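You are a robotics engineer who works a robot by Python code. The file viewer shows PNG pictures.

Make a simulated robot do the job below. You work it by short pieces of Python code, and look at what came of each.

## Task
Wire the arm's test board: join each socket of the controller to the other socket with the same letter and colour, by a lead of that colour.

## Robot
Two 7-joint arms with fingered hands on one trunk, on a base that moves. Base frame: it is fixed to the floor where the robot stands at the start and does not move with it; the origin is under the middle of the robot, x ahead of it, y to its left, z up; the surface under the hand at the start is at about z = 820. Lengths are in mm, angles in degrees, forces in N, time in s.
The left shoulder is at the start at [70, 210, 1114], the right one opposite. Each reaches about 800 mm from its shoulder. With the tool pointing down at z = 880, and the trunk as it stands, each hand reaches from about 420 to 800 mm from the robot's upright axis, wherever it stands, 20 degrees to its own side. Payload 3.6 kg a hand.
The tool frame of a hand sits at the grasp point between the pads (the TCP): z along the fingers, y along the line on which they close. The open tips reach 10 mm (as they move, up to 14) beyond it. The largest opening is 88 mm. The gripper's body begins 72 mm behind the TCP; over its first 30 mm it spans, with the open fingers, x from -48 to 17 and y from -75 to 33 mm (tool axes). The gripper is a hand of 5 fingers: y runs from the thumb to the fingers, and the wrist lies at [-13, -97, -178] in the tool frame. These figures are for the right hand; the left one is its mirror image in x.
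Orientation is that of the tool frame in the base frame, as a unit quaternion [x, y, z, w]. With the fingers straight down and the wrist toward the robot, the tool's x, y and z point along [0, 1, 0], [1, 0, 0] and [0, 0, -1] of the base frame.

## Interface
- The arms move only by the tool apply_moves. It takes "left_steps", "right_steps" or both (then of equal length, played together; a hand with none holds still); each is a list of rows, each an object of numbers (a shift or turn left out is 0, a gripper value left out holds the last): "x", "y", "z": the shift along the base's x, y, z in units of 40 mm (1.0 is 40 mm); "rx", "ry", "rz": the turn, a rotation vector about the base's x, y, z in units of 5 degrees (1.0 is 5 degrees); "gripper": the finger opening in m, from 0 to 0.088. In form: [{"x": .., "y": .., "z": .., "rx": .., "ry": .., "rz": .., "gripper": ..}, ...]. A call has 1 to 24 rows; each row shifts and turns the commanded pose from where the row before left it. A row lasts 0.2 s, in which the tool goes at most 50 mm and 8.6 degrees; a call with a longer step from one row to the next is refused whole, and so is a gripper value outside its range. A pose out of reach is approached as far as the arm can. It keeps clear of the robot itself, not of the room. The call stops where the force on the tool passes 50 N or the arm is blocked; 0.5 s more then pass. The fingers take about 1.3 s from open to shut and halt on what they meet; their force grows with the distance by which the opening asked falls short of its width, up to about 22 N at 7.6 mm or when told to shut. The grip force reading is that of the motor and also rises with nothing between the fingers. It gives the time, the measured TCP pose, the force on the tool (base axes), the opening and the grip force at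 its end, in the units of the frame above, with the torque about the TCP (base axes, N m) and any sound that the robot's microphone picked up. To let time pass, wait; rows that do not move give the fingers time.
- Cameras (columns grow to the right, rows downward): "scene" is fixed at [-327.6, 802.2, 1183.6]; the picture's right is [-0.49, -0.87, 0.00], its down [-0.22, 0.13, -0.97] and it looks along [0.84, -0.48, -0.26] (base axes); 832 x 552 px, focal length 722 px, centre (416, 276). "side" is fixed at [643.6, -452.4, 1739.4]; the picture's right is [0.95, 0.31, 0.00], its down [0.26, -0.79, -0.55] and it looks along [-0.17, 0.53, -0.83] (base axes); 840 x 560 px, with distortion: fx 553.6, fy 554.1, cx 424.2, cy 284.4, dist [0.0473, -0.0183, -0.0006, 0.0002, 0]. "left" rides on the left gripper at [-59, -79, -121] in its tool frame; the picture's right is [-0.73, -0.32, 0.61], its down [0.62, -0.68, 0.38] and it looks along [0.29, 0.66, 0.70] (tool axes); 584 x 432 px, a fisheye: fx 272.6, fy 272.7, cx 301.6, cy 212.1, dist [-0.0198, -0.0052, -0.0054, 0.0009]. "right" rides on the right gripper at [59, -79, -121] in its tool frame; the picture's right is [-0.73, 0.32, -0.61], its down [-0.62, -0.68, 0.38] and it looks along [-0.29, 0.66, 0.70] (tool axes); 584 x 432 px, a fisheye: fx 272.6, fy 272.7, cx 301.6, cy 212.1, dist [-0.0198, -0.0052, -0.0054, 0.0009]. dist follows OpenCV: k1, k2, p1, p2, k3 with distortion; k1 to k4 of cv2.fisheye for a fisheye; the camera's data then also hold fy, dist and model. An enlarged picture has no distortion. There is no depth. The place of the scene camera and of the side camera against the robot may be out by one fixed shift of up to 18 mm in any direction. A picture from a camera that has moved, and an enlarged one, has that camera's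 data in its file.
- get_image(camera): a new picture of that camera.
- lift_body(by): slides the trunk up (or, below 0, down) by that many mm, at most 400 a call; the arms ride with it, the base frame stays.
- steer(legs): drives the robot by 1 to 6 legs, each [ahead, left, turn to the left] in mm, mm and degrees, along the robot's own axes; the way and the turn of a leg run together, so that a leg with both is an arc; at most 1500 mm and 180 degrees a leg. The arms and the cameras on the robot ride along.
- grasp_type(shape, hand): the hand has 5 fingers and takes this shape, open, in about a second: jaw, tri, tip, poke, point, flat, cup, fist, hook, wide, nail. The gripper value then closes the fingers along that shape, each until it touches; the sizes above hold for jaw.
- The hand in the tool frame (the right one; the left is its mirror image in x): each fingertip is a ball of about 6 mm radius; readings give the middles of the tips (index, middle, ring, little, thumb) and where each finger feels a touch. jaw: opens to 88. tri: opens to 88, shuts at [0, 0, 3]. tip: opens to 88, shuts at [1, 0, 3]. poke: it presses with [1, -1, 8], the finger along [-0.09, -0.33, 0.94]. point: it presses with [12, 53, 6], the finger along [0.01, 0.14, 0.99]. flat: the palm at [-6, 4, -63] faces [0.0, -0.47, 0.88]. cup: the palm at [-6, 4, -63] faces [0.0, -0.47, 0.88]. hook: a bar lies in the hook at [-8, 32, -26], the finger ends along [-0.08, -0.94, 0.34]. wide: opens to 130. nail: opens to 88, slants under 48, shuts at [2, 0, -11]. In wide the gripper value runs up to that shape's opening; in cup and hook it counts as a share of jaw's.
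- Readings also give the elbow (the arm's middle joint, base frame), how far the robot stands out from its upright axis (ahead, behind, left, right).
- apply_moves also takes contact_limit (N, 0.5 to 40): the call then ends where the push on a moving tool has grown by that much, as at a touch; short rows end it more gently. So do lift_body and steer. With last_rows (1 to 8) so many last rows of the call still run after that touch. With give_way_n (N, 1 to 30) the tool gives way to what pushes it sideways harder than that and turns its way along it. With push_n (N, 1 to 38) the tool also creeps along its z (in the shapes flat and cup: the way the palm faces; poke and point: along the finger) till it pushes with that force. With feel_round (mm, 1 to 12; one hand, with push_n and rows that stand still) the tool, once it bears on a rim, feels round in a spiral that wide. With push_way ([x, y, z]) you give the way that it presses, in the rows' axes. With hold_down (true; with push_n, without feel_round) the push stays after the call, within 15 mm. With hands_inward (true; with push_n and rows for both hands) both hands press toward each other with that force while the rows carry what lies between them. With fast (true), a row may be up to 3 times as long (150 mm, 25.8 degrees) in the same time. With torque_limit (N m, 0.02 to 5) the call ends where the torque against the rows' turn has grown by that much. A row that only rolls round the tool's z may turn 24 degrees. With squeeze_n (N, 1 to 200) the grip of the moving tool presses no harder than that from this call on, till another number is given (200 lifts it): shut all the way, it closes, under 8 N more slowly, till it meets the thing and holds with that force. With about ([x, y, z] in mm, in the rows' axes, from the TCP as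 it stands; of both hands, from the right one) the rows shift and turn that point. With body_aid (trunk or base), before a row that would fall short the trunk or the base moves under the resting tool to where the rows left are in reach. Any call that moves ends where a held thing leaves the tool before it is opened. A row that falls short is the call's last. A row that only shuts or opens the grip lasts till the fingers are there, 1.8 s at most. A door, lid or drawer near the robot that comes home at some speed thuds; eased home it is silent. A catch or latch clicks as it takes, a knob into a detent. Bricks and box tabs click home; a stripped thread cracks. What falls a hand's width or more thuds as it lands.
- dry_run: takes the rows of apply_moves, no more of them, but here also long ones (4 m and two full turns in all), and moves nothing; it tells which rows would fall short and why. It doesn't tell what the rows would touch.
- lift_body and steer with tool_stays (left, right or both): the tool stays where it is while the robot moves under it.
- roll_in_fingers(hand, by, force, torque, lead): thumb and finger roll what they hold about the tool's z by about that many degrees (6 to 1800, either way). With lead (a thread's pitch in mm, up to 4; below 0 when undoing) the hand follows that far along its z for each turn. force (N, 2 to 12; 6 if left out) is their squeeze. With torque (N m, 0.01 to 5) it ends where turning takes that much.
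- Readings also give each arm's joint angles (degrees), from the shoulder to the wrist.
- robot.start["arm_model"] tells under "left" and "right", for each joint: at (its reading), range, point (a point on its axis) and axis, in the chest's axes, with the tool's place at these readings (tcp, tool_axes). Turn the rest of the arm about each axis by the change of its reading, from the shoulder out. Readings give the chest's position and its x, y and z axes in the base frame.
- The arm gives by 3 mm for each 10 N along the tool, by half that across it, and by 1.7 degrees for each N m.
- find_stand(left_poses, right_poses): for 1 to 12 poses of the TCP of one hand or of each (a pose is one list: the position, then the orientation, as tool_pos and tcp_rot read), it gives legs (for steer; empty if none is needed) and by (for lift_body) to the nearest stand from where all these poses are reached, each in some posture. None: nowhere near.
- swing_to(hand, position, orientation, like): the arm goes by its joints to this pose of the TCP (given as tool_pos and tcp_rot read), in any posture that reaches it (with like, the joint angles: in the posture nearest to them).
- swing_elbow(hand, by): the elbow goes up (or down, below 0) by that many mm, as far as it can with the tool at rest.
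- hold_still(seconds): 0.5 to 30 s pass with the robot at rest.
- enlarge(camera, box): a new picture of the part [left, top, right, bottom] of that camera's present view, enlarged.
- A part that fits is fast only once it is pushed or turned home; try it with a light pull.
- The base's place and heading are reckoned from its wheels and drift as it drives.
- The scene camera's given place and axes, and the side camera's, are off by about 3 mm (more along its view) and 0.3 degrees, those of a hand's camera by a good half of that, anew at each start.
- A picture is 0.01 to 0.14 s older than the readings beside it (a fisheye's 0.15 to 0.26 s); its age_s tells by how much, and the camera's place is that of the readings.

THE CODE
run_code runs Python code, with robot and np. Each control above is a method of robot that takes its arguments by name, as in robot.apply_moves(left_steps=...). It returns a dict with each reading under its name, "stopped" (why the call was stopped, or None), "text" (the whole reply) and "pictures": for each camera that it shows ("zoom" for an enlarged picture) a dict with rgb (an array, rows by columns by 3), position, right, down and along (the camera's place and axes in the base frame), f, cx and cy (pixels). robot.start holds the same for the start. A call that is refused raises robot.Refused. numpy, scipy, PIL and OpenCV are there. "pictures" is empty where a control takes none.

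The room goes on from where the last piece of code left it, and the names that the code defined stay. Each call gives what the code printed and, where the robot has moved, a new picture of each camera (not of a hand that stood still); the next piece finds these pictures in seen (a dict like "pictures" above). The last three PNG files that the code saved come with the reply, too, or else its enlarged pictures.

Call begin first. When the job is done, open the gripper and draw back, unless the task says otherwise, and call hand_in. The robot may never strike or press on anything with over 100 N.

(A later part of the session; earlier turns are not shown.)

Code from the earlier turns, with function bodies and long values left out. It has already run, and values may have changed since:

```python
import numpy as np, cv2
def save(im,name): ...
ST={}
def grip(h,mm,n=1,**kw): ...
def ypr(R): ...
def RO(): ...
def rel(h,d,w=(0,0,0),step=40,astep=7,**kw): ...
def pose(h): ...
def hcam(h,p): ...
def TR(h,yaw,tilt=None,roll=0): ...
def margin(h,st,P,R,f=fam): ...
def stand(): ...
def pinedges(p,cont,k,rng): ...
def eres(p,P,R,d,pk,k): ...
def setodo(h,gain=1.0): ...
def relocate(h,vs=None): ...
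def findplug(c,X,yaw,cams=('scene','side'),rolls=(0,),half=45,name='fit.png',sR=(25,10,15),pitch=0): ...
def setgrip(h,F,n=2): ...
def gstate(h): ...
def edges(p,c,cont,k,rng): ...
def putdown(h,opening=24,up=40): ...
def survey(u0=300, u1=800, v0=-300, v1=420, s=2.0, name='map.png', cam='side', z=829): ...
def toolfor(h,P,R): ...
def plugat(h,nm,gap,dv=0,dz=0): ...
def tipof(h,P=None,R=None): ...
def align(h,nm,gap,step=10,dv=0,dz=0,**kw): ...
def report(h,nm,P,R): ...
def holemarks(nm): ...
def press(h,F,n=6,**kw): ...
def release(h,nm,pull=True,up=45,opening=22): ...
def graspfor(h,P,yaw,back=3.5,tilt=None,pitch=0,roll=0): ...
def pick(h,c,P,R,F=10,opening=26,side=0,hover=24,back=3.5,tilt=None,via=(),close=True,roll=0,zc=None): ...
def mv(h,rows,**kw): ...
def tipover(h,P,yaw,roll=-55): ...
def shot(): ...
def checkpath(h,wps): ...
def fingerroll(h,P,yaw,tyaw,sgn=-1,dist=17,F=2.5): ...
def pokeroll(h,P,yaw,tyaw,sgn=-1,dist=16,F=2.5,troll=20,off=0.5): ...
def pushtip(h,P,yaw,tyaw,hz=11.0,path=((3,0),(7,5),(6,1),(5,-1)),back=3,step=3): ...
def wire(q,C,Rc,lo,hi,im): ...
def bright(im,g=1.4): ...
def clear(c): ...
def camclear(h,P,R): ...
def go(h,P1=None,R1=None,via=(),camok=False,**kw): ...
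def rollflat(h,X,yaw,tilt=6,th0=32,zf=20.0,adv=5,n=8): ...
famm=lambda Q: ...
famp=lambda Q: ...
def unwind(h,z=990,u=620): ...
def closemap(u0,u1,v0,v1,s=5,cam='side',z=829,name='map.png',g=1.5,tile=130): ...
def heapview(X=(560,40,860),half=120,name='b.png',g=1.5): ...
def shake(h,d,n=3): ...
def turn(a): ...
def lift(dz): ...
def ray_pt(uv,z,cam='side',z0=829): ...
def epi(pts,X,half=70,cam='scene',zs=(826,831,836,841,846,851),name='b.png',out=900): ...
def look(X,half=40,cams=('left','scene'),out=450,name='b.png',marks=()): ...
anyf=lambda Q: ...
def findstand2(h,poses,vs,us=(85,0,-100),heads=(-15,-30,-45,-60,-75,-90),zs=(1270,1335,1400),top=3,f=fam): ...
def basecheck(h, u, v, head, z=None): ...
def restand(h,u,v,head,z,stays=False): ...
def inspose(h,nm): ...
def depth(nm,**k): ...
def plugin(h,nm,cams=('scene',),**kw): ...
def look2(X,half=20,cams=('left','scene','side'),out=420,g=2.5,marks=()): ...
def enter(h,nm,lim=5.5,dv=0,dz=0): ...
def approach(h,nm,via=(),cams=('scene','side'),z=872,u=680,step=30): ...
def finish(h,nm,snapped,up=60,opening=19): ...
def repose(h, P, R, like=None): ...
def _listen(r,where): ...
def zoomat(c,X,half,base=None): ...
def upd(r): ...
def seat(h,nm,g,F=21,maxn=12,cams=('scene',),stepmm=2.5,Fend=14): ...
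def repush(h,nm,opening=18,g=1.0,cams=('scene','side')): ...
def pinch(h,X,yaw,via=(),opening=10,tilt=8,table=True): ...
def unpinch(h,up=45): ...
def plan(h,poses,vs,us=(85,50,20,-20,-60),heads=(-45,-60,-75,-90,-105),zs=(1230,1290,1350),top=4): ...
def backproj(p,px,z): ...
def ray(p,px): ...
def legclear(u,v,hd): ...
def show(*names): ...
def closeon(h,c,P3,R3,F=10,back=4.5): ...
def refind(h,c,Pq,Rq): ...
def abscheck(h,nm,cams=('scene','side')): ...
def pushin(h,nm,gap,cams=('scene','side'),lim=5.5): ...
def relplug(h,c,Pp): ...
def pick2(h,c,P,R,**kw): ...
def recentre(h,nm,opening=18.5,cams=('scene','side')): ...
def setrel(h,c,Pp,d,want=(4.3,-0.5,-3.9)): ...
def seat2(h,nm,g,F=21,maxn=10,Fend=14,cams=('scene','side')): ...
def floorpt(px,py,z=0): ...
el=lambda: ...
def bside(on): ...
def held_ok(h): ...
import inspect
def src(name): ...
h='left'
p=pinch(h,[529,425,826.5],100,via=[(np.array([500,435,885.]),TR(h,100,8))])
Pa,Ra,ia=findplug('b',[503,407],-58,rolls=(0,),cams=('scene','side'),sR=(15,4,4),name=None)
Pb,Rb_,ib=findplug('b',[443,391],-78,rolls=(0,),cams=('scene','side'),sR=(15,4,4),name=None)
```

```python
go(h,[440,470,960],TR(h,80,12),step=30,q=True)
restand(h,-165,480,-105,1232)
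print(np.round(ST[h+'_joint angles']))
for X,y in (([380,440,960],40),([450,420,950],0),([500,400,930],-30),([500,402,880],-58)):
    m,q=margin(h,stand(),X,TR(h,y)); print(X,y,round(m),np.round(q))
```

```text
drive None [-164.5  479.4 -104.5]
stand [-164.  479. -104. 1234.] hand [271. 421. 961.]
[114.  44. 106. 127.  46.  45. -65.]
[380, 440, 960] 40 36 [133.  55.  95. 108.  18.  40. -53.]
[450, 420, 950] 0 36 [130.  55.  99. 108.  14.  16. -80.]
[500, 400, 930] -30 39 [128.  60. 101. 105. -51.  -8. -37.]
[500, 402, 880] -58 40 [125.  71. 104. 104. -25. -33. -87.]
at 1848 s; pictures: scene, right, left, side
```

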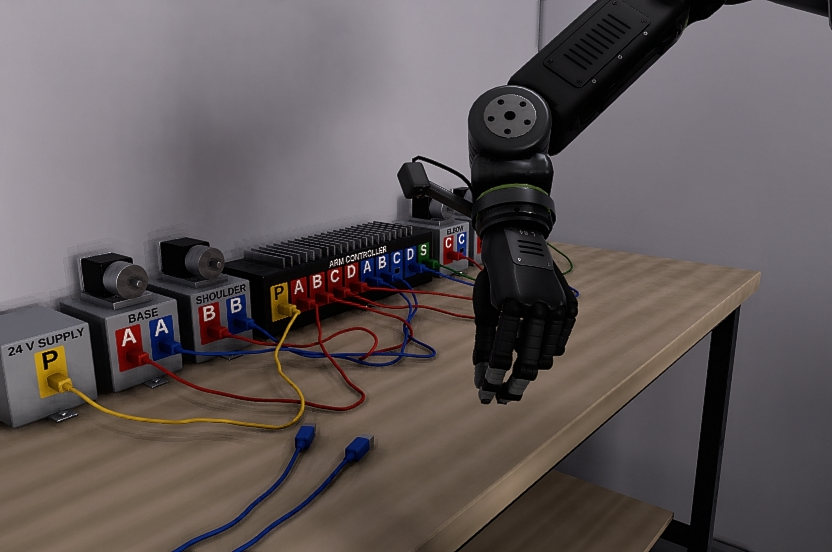

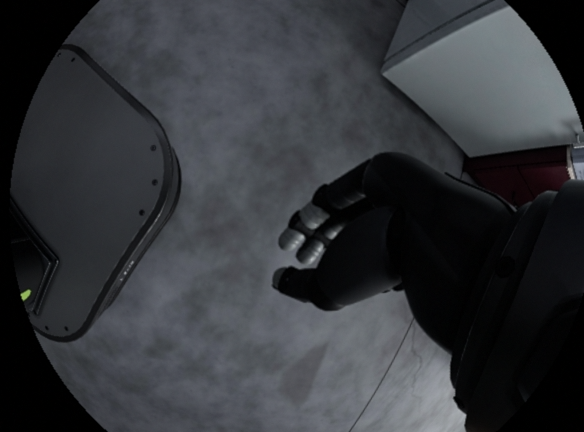

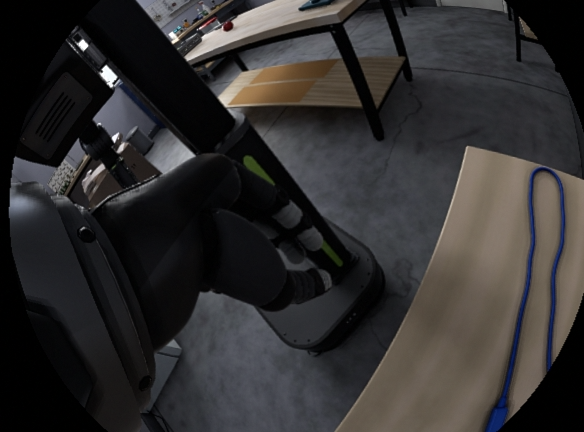

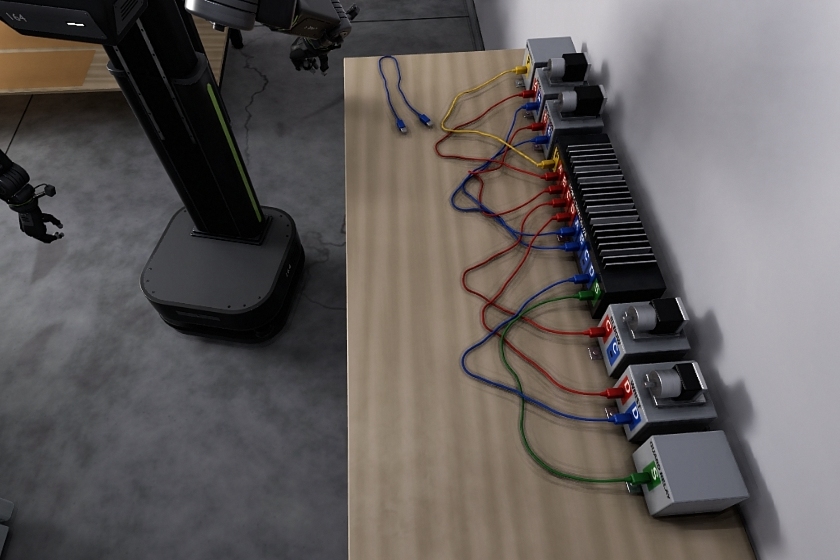

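```python
for X in ([665,400,930],[640,400,930],[620,400,930]): print(X,round(margin(h,stand(),X,TR(h,0))[0]))
go(h,[630,400,930],TR(h,0),via=[(np.array([380,440,960.]),TR(h,40)),(np.array([470,420,950.]),TR(h,5))],step=30,q=True)
relocate(h)
print(np.round(ST[h+'_joint angles']))
Pa,Ra,ia=findplug('b',Pa[:2],-58,rolls=(0,),cams=('scene','side'),sR=(15,4,4),name='fit.png')
```

```text
[665, 400, 930] -50
[640, 400, 930] 9
[620, 400, 930] 20
locate [-5.35  4.76  1.4   0.04  0.39  0.26] {'n': 119, 'tot': 227, 'med': 0.04, 'labs': ['dAb', 'dAr', 'dBb', 'dBr', 'dP'], 'sd': array([0.15, 0.16, 0.29, 0.06, 0.14, 0.04])}
[ 99.  83. 124.  43.  10.  53. -73.]
plug [501.2 399.4 829.2] [-57.8  -0.1  -0.3] [(0, 98, 34, 112), (1, 131, 59, 134)] [-0.   0.1 -0.  -0. ]
at 1851 s; pictures: scene, left, side, fit.png
```

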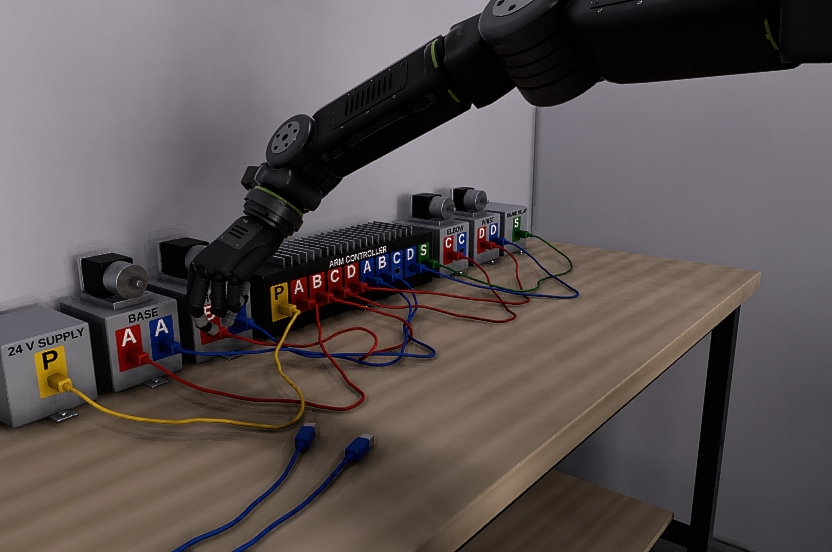

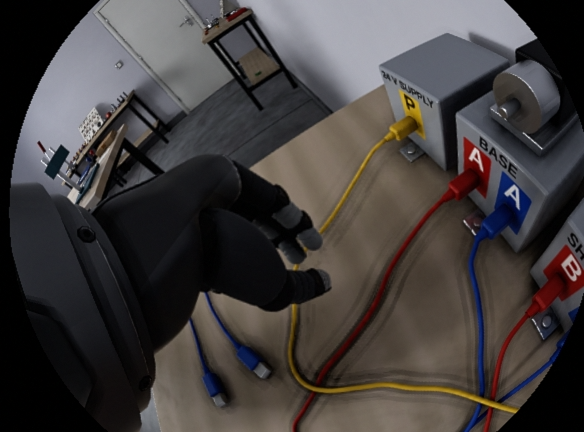

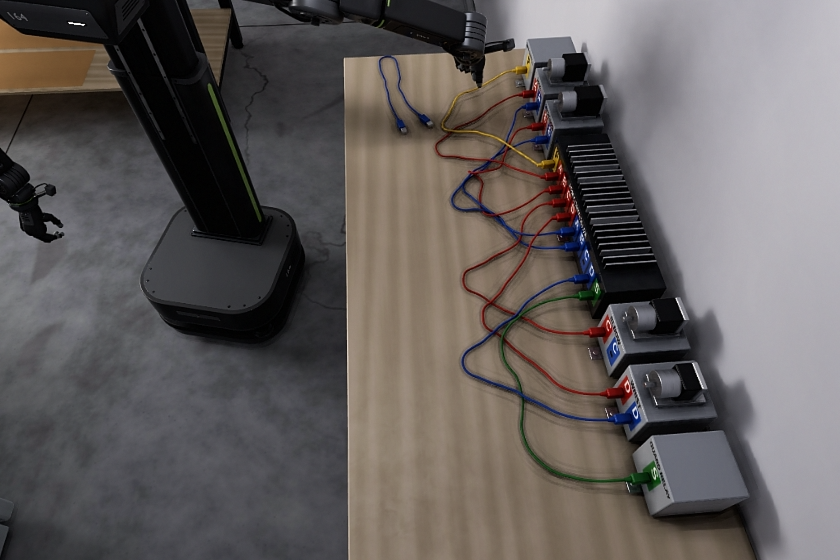

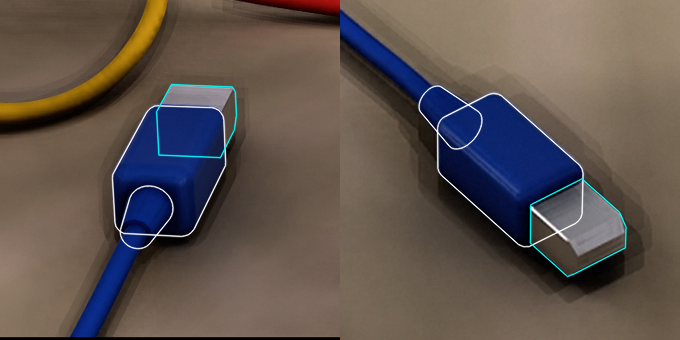

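```python
G,RG=graspfor(h,Pa,ypr(Ra)[0],back=4.5)
grip(h,26)
go(h,G+[0,0,45],RG,via=[(np.array([520,400,925.]),TR(h,-25))],step=25,q=True)
print(np.round(ST[h+'_joint angles']))
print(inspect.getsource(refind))
res=refind(h,'b',Pa+[0,0,1.4],Ra)
print(res[0],ypr(res[1]))
```

```text
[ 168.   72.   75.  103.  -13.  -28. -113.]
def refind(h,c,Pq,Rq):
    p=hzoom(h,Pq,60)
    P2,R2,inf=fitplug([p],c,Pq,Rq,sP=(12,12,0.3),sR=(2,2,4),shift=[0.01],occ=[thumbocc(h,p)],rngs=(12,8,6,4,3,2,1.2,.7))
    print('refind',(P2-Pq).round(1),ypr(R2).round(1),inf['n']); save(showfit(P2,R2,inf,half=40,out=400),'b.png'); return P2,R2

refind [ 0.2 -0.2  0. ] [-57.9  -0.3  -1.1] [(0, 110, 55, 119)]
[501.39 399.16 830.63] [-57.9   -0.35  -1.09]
at 1855 s; pictures: scene, left, side, b.png
```

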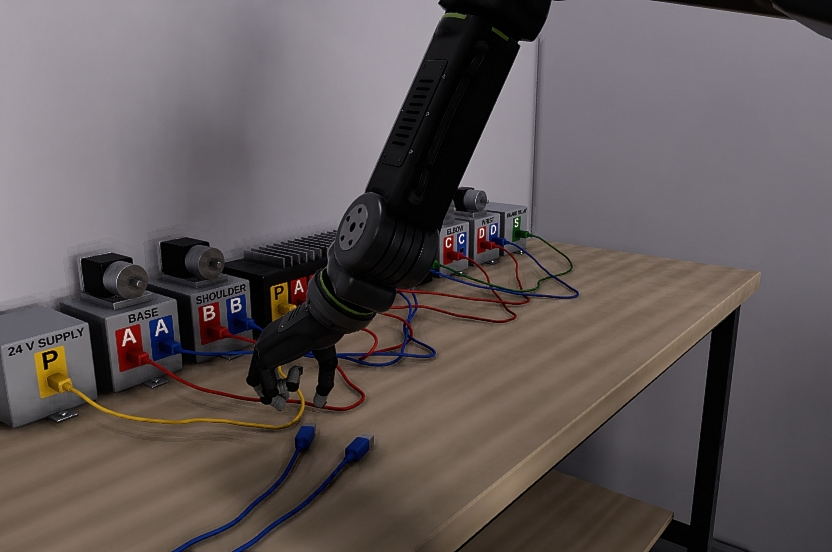

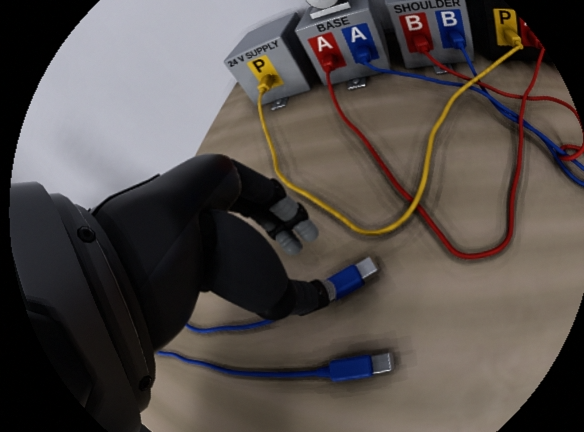

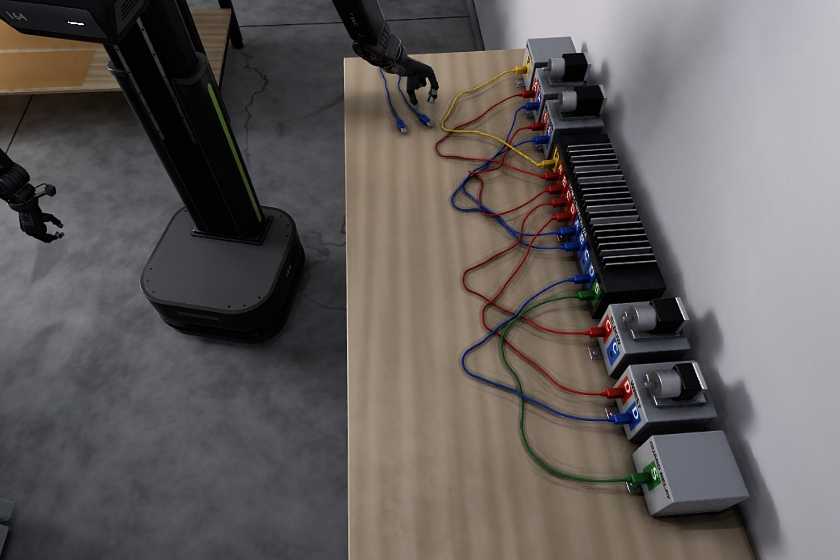

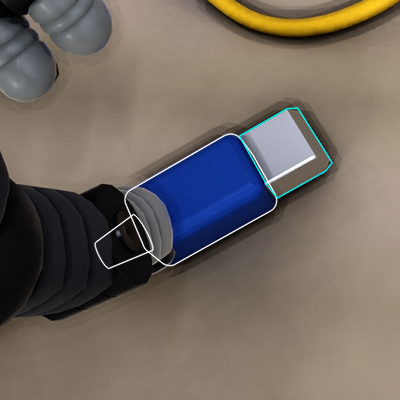

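```python
print([j['range'] for j in robot.start['arm_model']['left']['joints']] if 'joints' in robot.start['arm_model']['left'] else robot.start['arm_model']['left'].keys())
pick2(h,'b',res[0],res[1],F=10,opening=25,back=4.5)
print(np.round(ST[h+'_joint angles'])); gstate(h); print(pose(h)[0])
```

```text
dict_keys(['at', 'range', 'point', 'axis', 'slides', 'tcp', 'tool_axes'])
hover fit [-0.3 -0.3 -0.1] [-57.3  -1.   -0.2] [(0, 111, 56, 124)]
STOPPED: stopped in row 7 (left hand): touch
touch z 834.9 []
low fit [ 1.1 -0.8  0.6] [(0, 133, 56, 153)]
t 1862.4 w 9.7 F 9.9 [[-7.4, 11.2, 3.2], [8.1, 11.9, 2.6], [-0.3, -11.9, 3.0]] ['[[-7.7, 6.5, 2.4], [9.2, 8.2, 4.5], -, -, [-0.1, -8.2, 2.9]]']
[ 152.   79.   91.   97.   -7.  -28. -113.]
t 1862.4 w 9.7 F 9.9 [[-7.4, 11.2, 3.2], [8.1, 11.9, 2.6], [-0.3, -11.9, 3.0]] ['[[-7.7, 6.5, 2.4], [9.2, 8.2, 4.5], -, -, [-0.1, -8.2, 2.9]]']
[499.77 401.57 835.7 ]
at 1862 s; pictures: scene, left, side, fit.png
```

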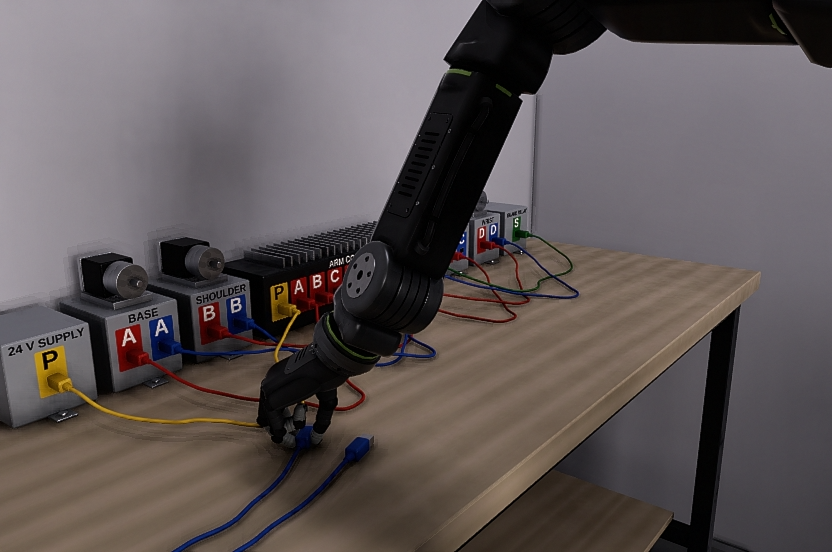

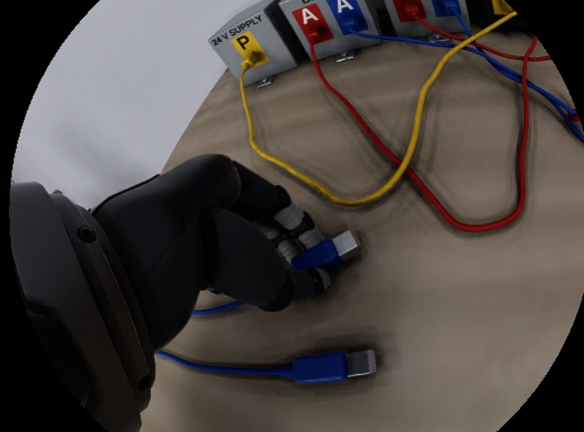

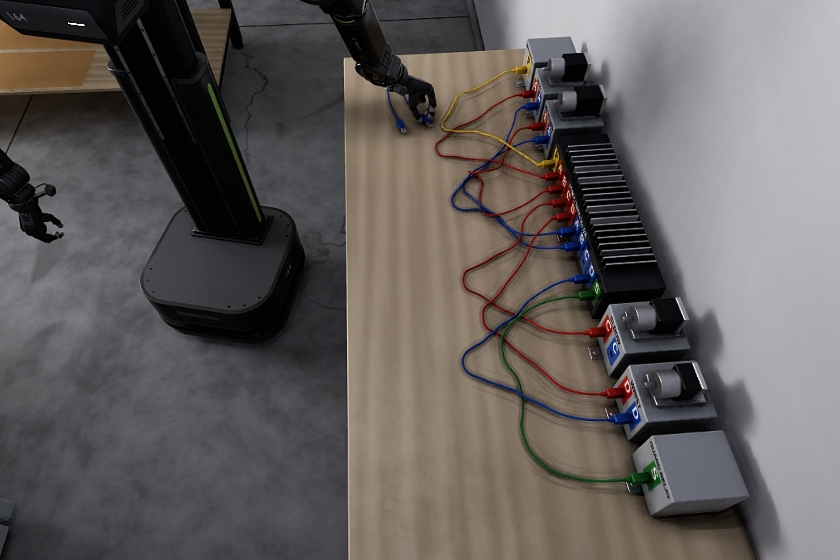

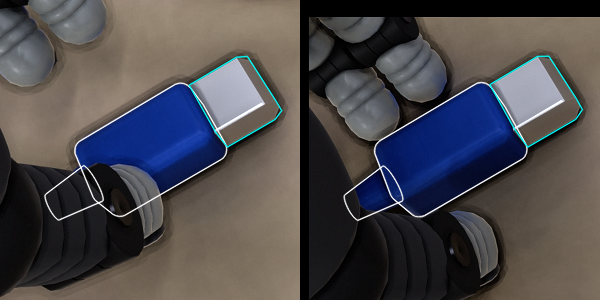

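```python
rel(h,[0,0,25],step=8); held_ok(h)
go(h,[495,400,950],TR(h,-15),step=15,astep=4,q=True); held_ok(h)
print(np.round(ST[h+'_joint angles']))
for st in [(-165,480,-105,1232),(-100,440,-98,1232),(-40,400,-90,1232),(0,380,-88,1232),(0,330,-88,1232),(30,330,-88,1232)]:
    m,q=margin(h,st,[490,400,950],TR(h,-15)); m2,q2=margin(h,st,[490,400,950],TR(h,0)); print(st,round(m),np.round(q) if q is not None else None,round(m2))
print(plan(h,inspose(h,'dCb'),vs=(-355,-330,-300,-270),us=(60,45,20),heads=(-75,-82,-88,-95),zs=(1232,1290),top=5))
```

```text
[132.  58.  98. 102.  14.  10. -92.]
(-165, 480, -105, 1232) 40 [ 129.   57.   99.  104.   32.   10. -109.] 45
(-100, 440, -98, 1232) 21 [ 146.   49.   99.  123. -116.   12.   31.] 27
(-40, 400, -90, 1232) 7 [ 162.   47.  101.  137. -128.   34.   37.] 11
(0, 380, -88, 1232) -50 None 3
(0, 330, -88, 1232) -50 None 3
(30, 330, -88, 1232) -50 None -50
[(40.2, 60, -355, -95, 1232), (38.9, 45, -355, -95, 1232), (38.8, 60, -330, -95, 1232), (37.0, 45, -330, -95, 1232), (36.2, 60, -300, -95, 1232)]
(60, -355, -95, 1232)
at 1866 s; pictures: scene, left, side
```

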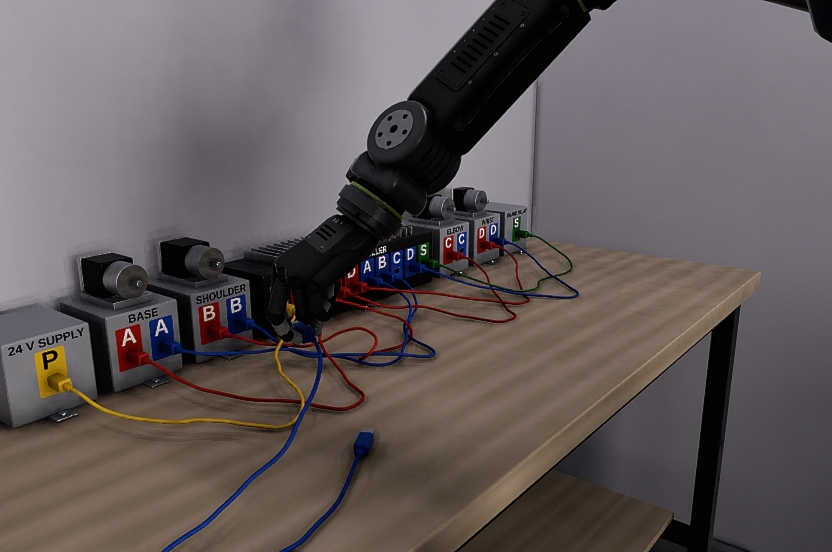

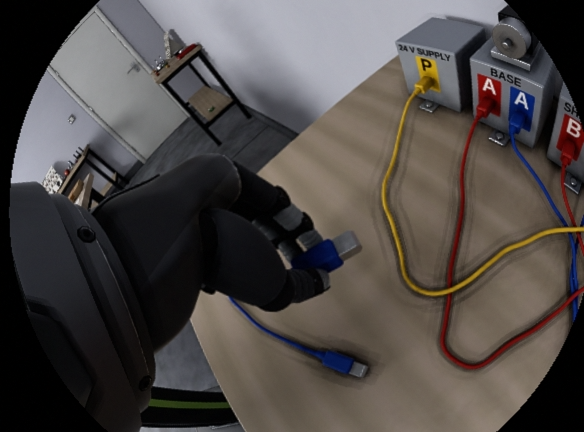

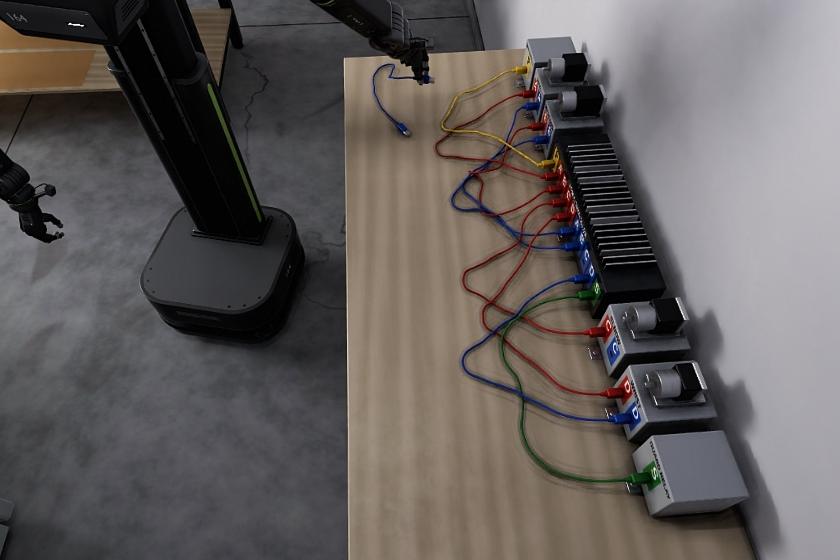

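```python
go(h,[505,400,930],TR(h,-15),step=15,astep=4,q=True); held_ok(h)
restand(h,-165,200,-104,1232); held_ok(h)
r=closemap(300,620,0,660,s=1.4)
```

```text
drive None [-161.8  205.1 -104.2]
stand [-162.  205. -104. 1234.] hand [512. 126. 930.]
at 1870 s; pictures: scene, right, left, side, map.png
```

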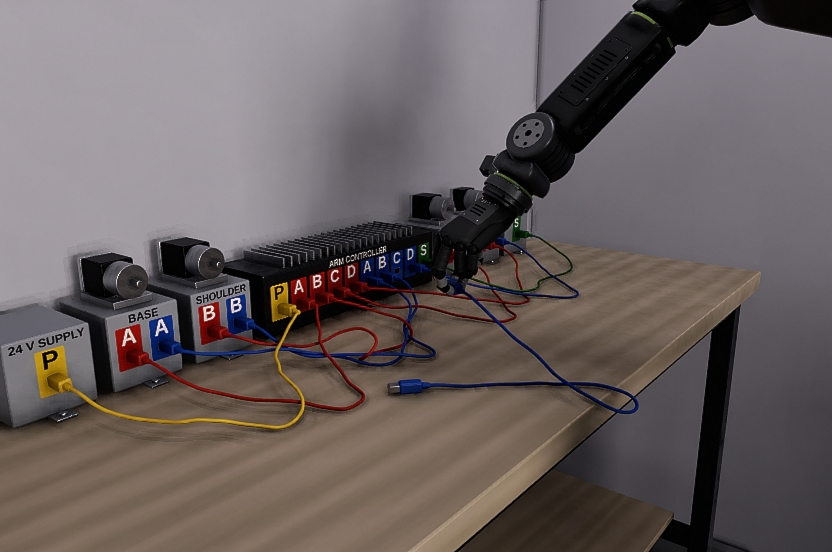

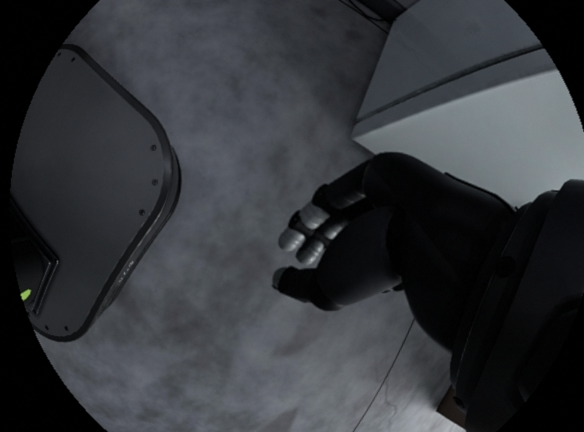

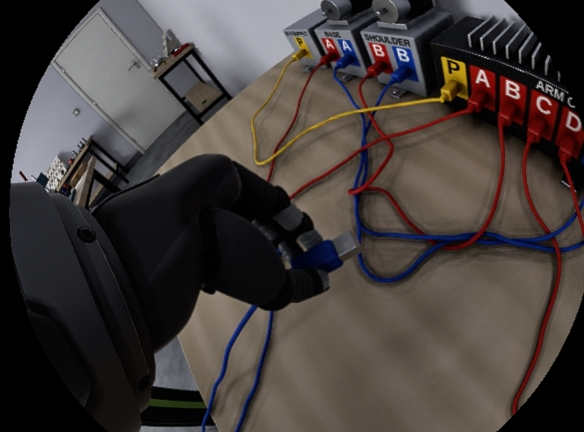

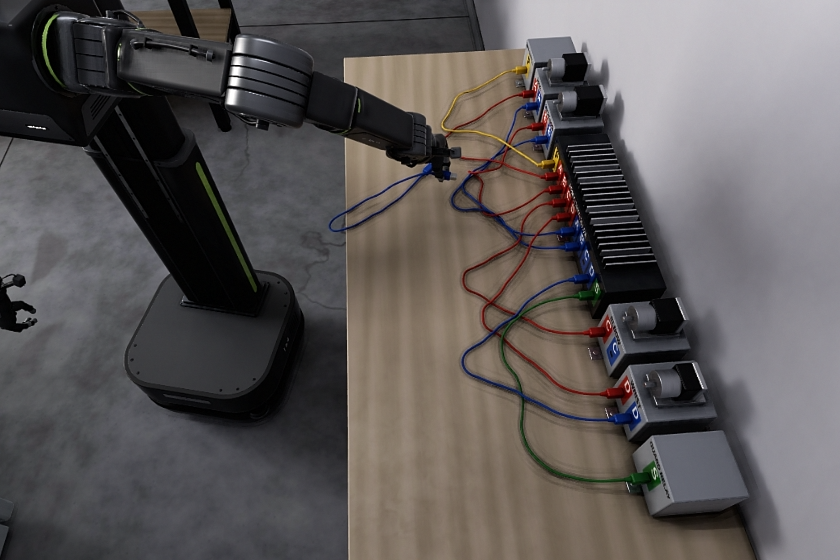

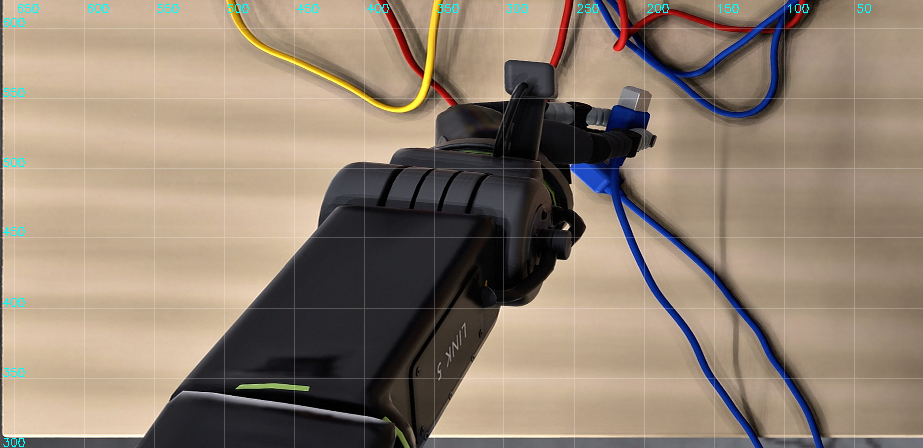

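```python
restand(h,-162,205,-104,1410); held_ok(h)
restand(h,-165,60,-104,1410); held_ok(h)
r=closemap(300,620,-200,400,s=1.4)
```

```text
trunk None 1403.1
stand [-162.  205. -104. 1407.] hand [ 513.  126. 1102.]
drive None [-168.2   67.7 -104.1]
stand [-168.   68. -104. 1408.] hand [ 509.  -16. 1104.]
at 1874 s; pictures: scene, right, left, side, map.png
```

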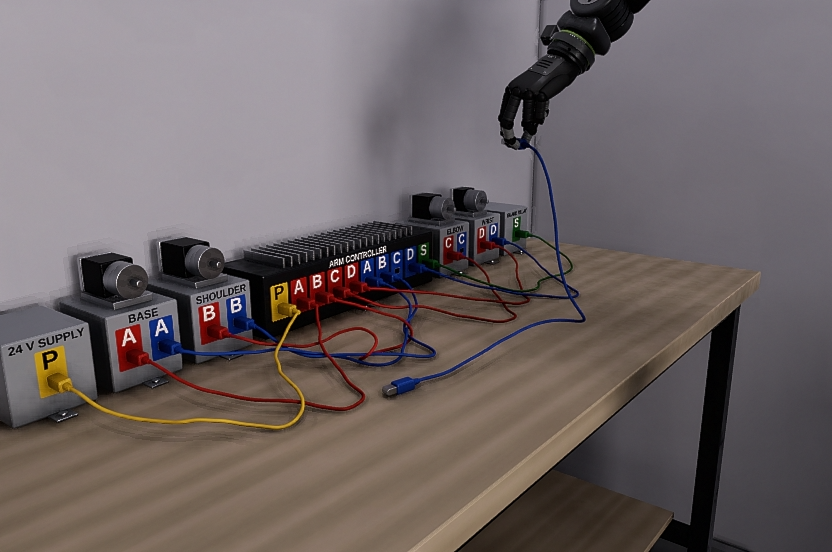

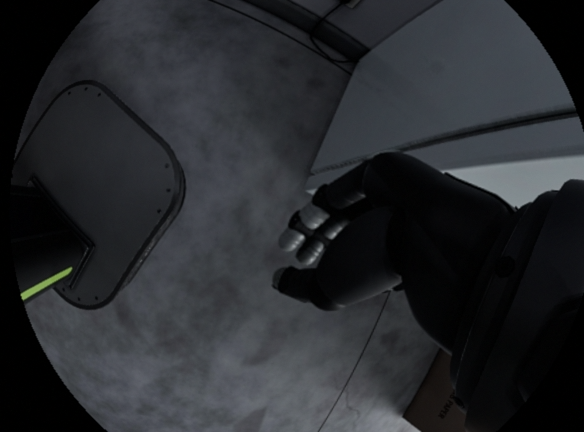

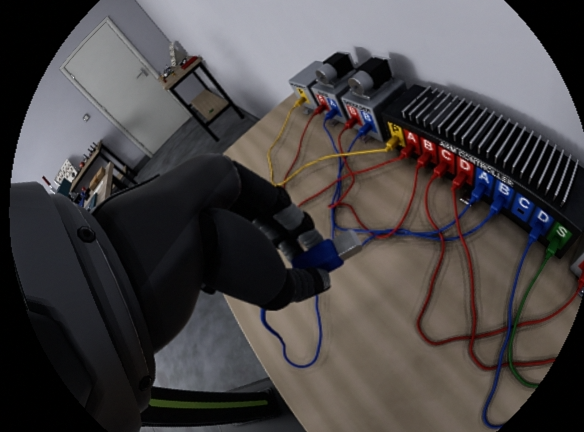

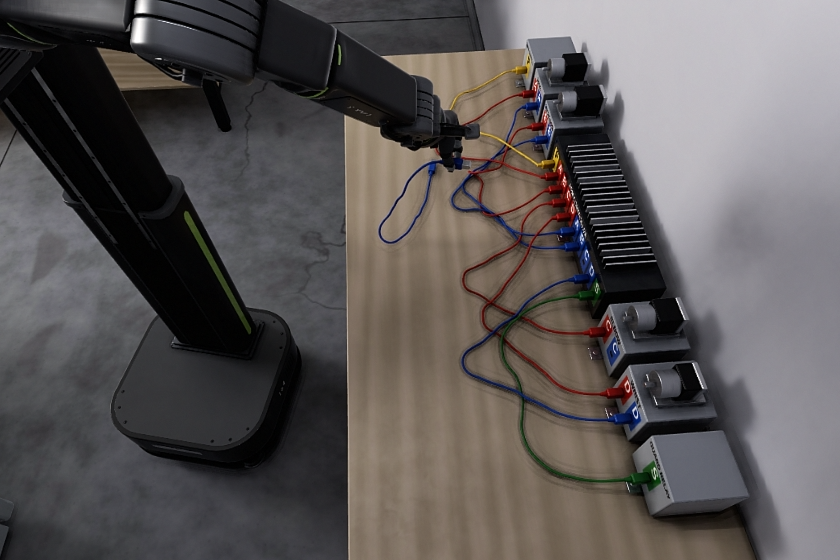

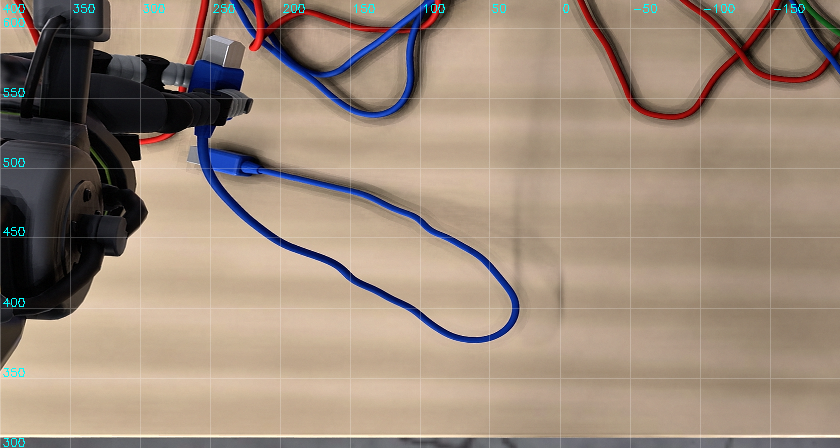

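```python
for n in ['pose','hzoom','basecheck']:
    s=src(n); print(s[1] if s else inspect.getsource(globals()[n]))
print(pose('right')[0], ST['right_elbow'] if 'right_elbow' in ST else [k for k in ST.keys()])
p=seen['right']; print({k:v for k,v in p.items() if k!='rgb'})
```

```text
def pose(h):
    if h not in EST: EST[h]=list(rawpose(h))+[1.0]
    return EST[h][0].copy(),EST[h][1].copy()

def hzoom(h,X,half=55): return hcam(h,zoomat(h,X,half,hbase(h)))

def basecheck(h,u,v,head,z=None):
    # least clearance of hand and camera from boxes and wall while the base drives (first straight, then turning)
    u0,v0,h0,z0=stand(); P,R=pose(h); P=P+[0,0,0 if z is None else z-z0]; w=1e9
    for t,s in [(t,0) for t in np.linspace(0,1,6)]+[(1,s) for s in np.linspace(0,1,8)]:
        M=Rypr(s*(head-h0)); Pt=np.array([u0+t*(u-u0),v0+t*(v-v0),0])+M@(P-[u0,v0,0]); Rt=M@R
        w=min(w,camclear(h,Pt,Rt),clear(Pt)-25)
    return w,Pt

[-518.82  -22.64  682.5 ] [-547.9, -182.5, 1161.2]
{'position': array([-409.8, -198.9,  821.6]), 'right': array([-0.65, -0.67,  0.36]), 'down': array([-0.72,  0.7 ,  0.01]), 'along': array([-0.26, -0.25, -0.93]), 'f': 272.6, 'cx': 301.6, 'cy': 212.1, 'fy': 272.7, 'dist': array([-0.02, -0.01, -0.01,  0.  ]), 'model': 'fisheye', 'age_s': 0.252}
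at 1874 s; pictures: none, as the robot has not moved
```

```python
import cv2
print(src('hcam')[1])
p=hcam('right',seen['right'])
def floorpt(p,px,z=0):
    K=np.array([[p['f'],0,p['cx']],[0,p['fy'],p['cy']],[0,0,1]])
    xy=cv2.fisheye.undistortPoints(np.array([[px]],float),K,np.array(p['dist'],float)).ravel()
    d=xy[0]*p['right']+xy[1]*p['down']+p['along']; return p['position']+d*(z-p['position'][2])/d[2]
for px in [(308,182),(355,70),(330,125)]: print(px,floorpt(p,px).round())
print(p['position'])
from PIL import Image
Image.fromarray(bright(seen['right']['rgb'])).resize((1168,864)).save('r.png')
```

```text
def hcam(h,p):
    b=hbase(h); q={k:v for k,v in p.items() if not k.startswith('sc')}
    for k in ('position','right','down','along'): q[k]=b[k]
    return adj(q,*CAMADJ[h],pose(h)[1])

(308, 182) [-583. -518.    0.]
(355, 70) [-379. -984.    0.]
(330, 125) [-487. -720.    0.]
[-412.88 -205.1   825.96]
at 1874 s; pictures: r.png
```

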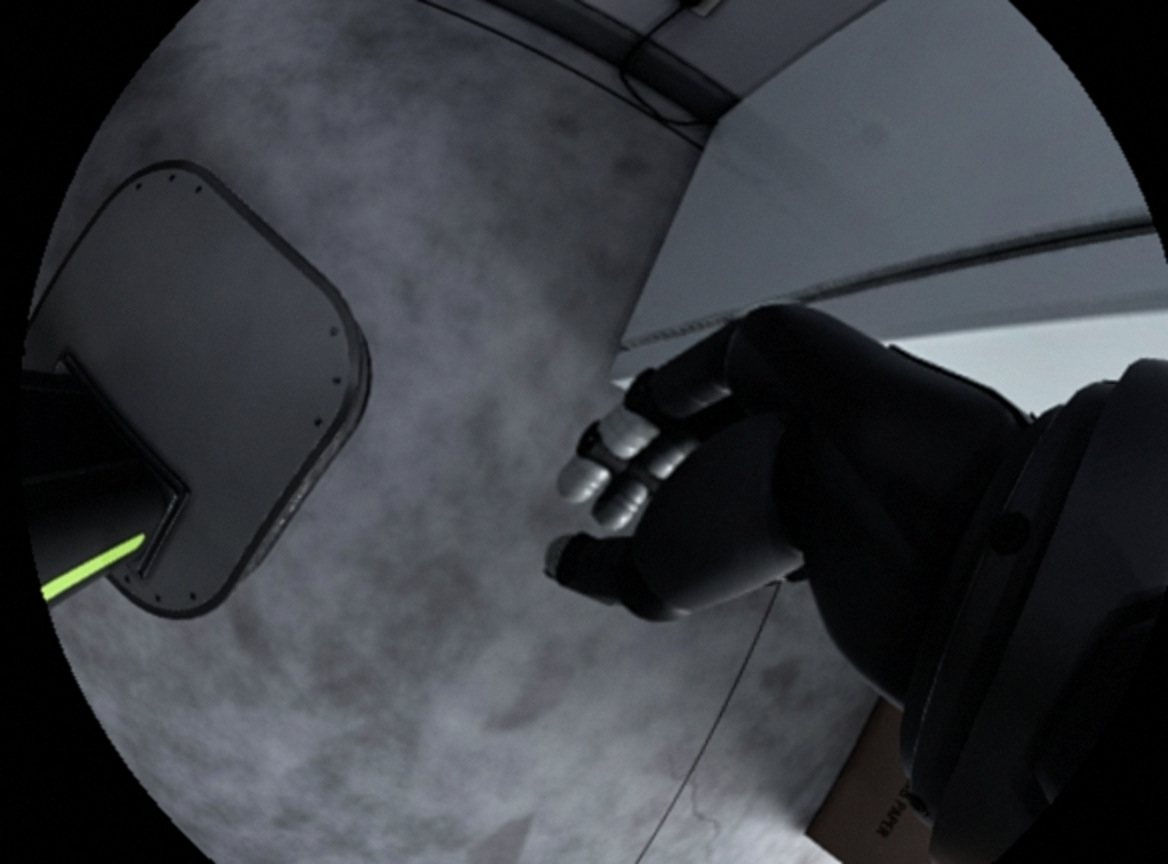

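```python
P_,R_=pose(h)
go(h,[465,P_[1],1125],TR(h,-15),step=15,astep=4,q=True); held_ok(h)
print(np.round(ST[h+'_joint angles']))
restand(h,-160,-150,-104,1410); held_ok(h)
r=closemap(300,620,-400,300,s=1.3)
```

```text
[133.  54.  98. 110.  14.   5. -92.]
drive None [-158.6 -146.3 -104.1]
stand [-159. -146. -104. 1408.] hand [ 474. -229. 1124.]
at 1879 s; pictures: scene, right, left, side, map.png
```

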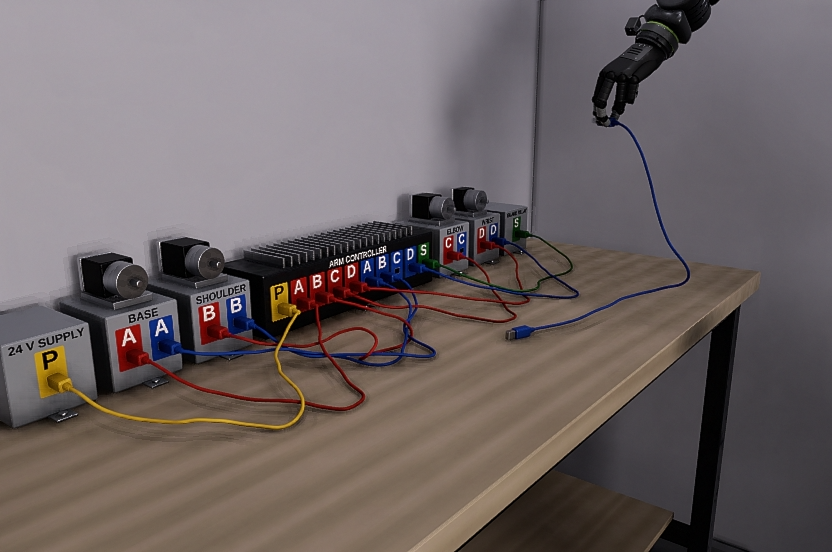

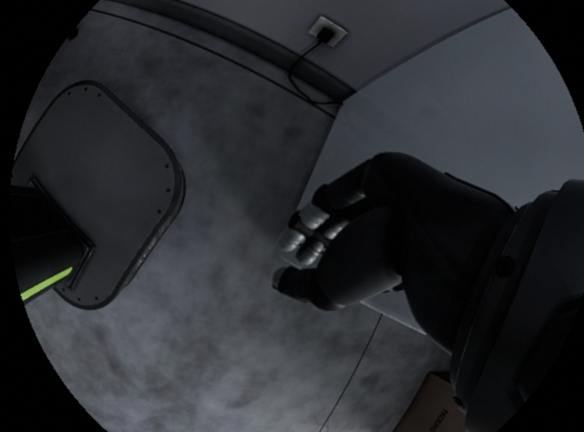

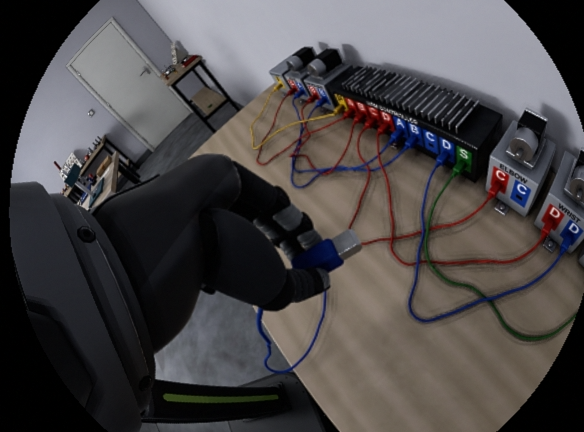

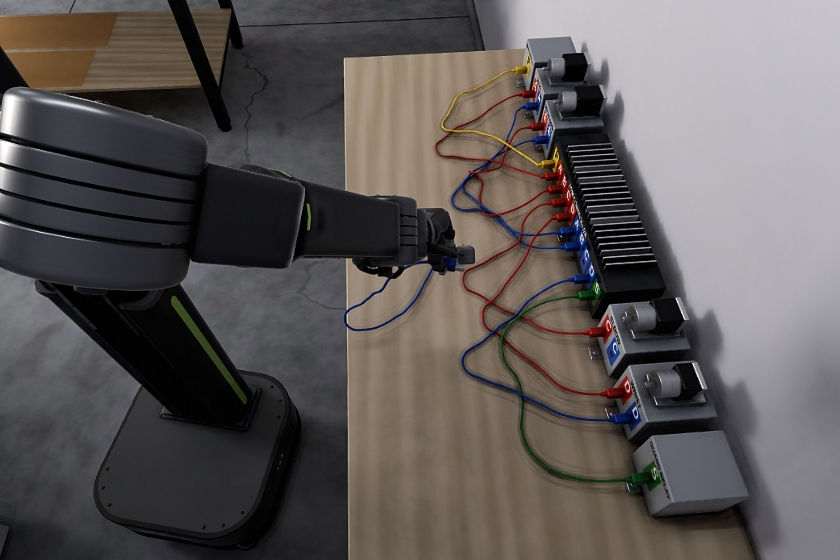

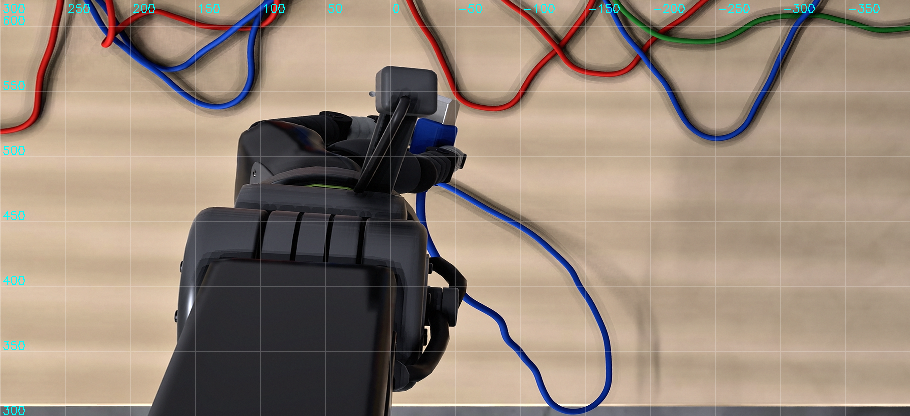

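```python
restand(h,-160,-235,-104,1410); held_ok(h)
restand(h,-70,-270,-98,1320); held_ok(h)
im1=closemap(300,620,-400,200,s=1.2,name=None) if False else None
restand(h,50,-310,-91,1232); held_ok(h)
print(np.round(ST[h+'_joint angles']),ST['left_elbow'],ypr(pose(h)[1]))
r=closemap(300,700,-400,200,s=1.3)
```

```text
drive None [-160.5 -228.  -104.2]
stand [-160. -228. -104. 1407.] hand [ 473. -311. 1125.]
drive None [ -69.9 -269.2  -97.8]
trunk None 1316.7
stand [ -70. -269.  -98. 1321.] hand [ 566. -285. 1037.]
drive None [  46.8 -313.9  -90.9]
trunk None 1226.5
stand [  47. -314.  -91. 1230.] hand [ 682. -248.  949.]
[133.  54.  99. 110.  14.   6. -92.] [677.7, -289.3, 1333.1] [ 178.57  -12.35 -179.94]
at 1888 s; pictures: scene, right, left, side, map.png
```

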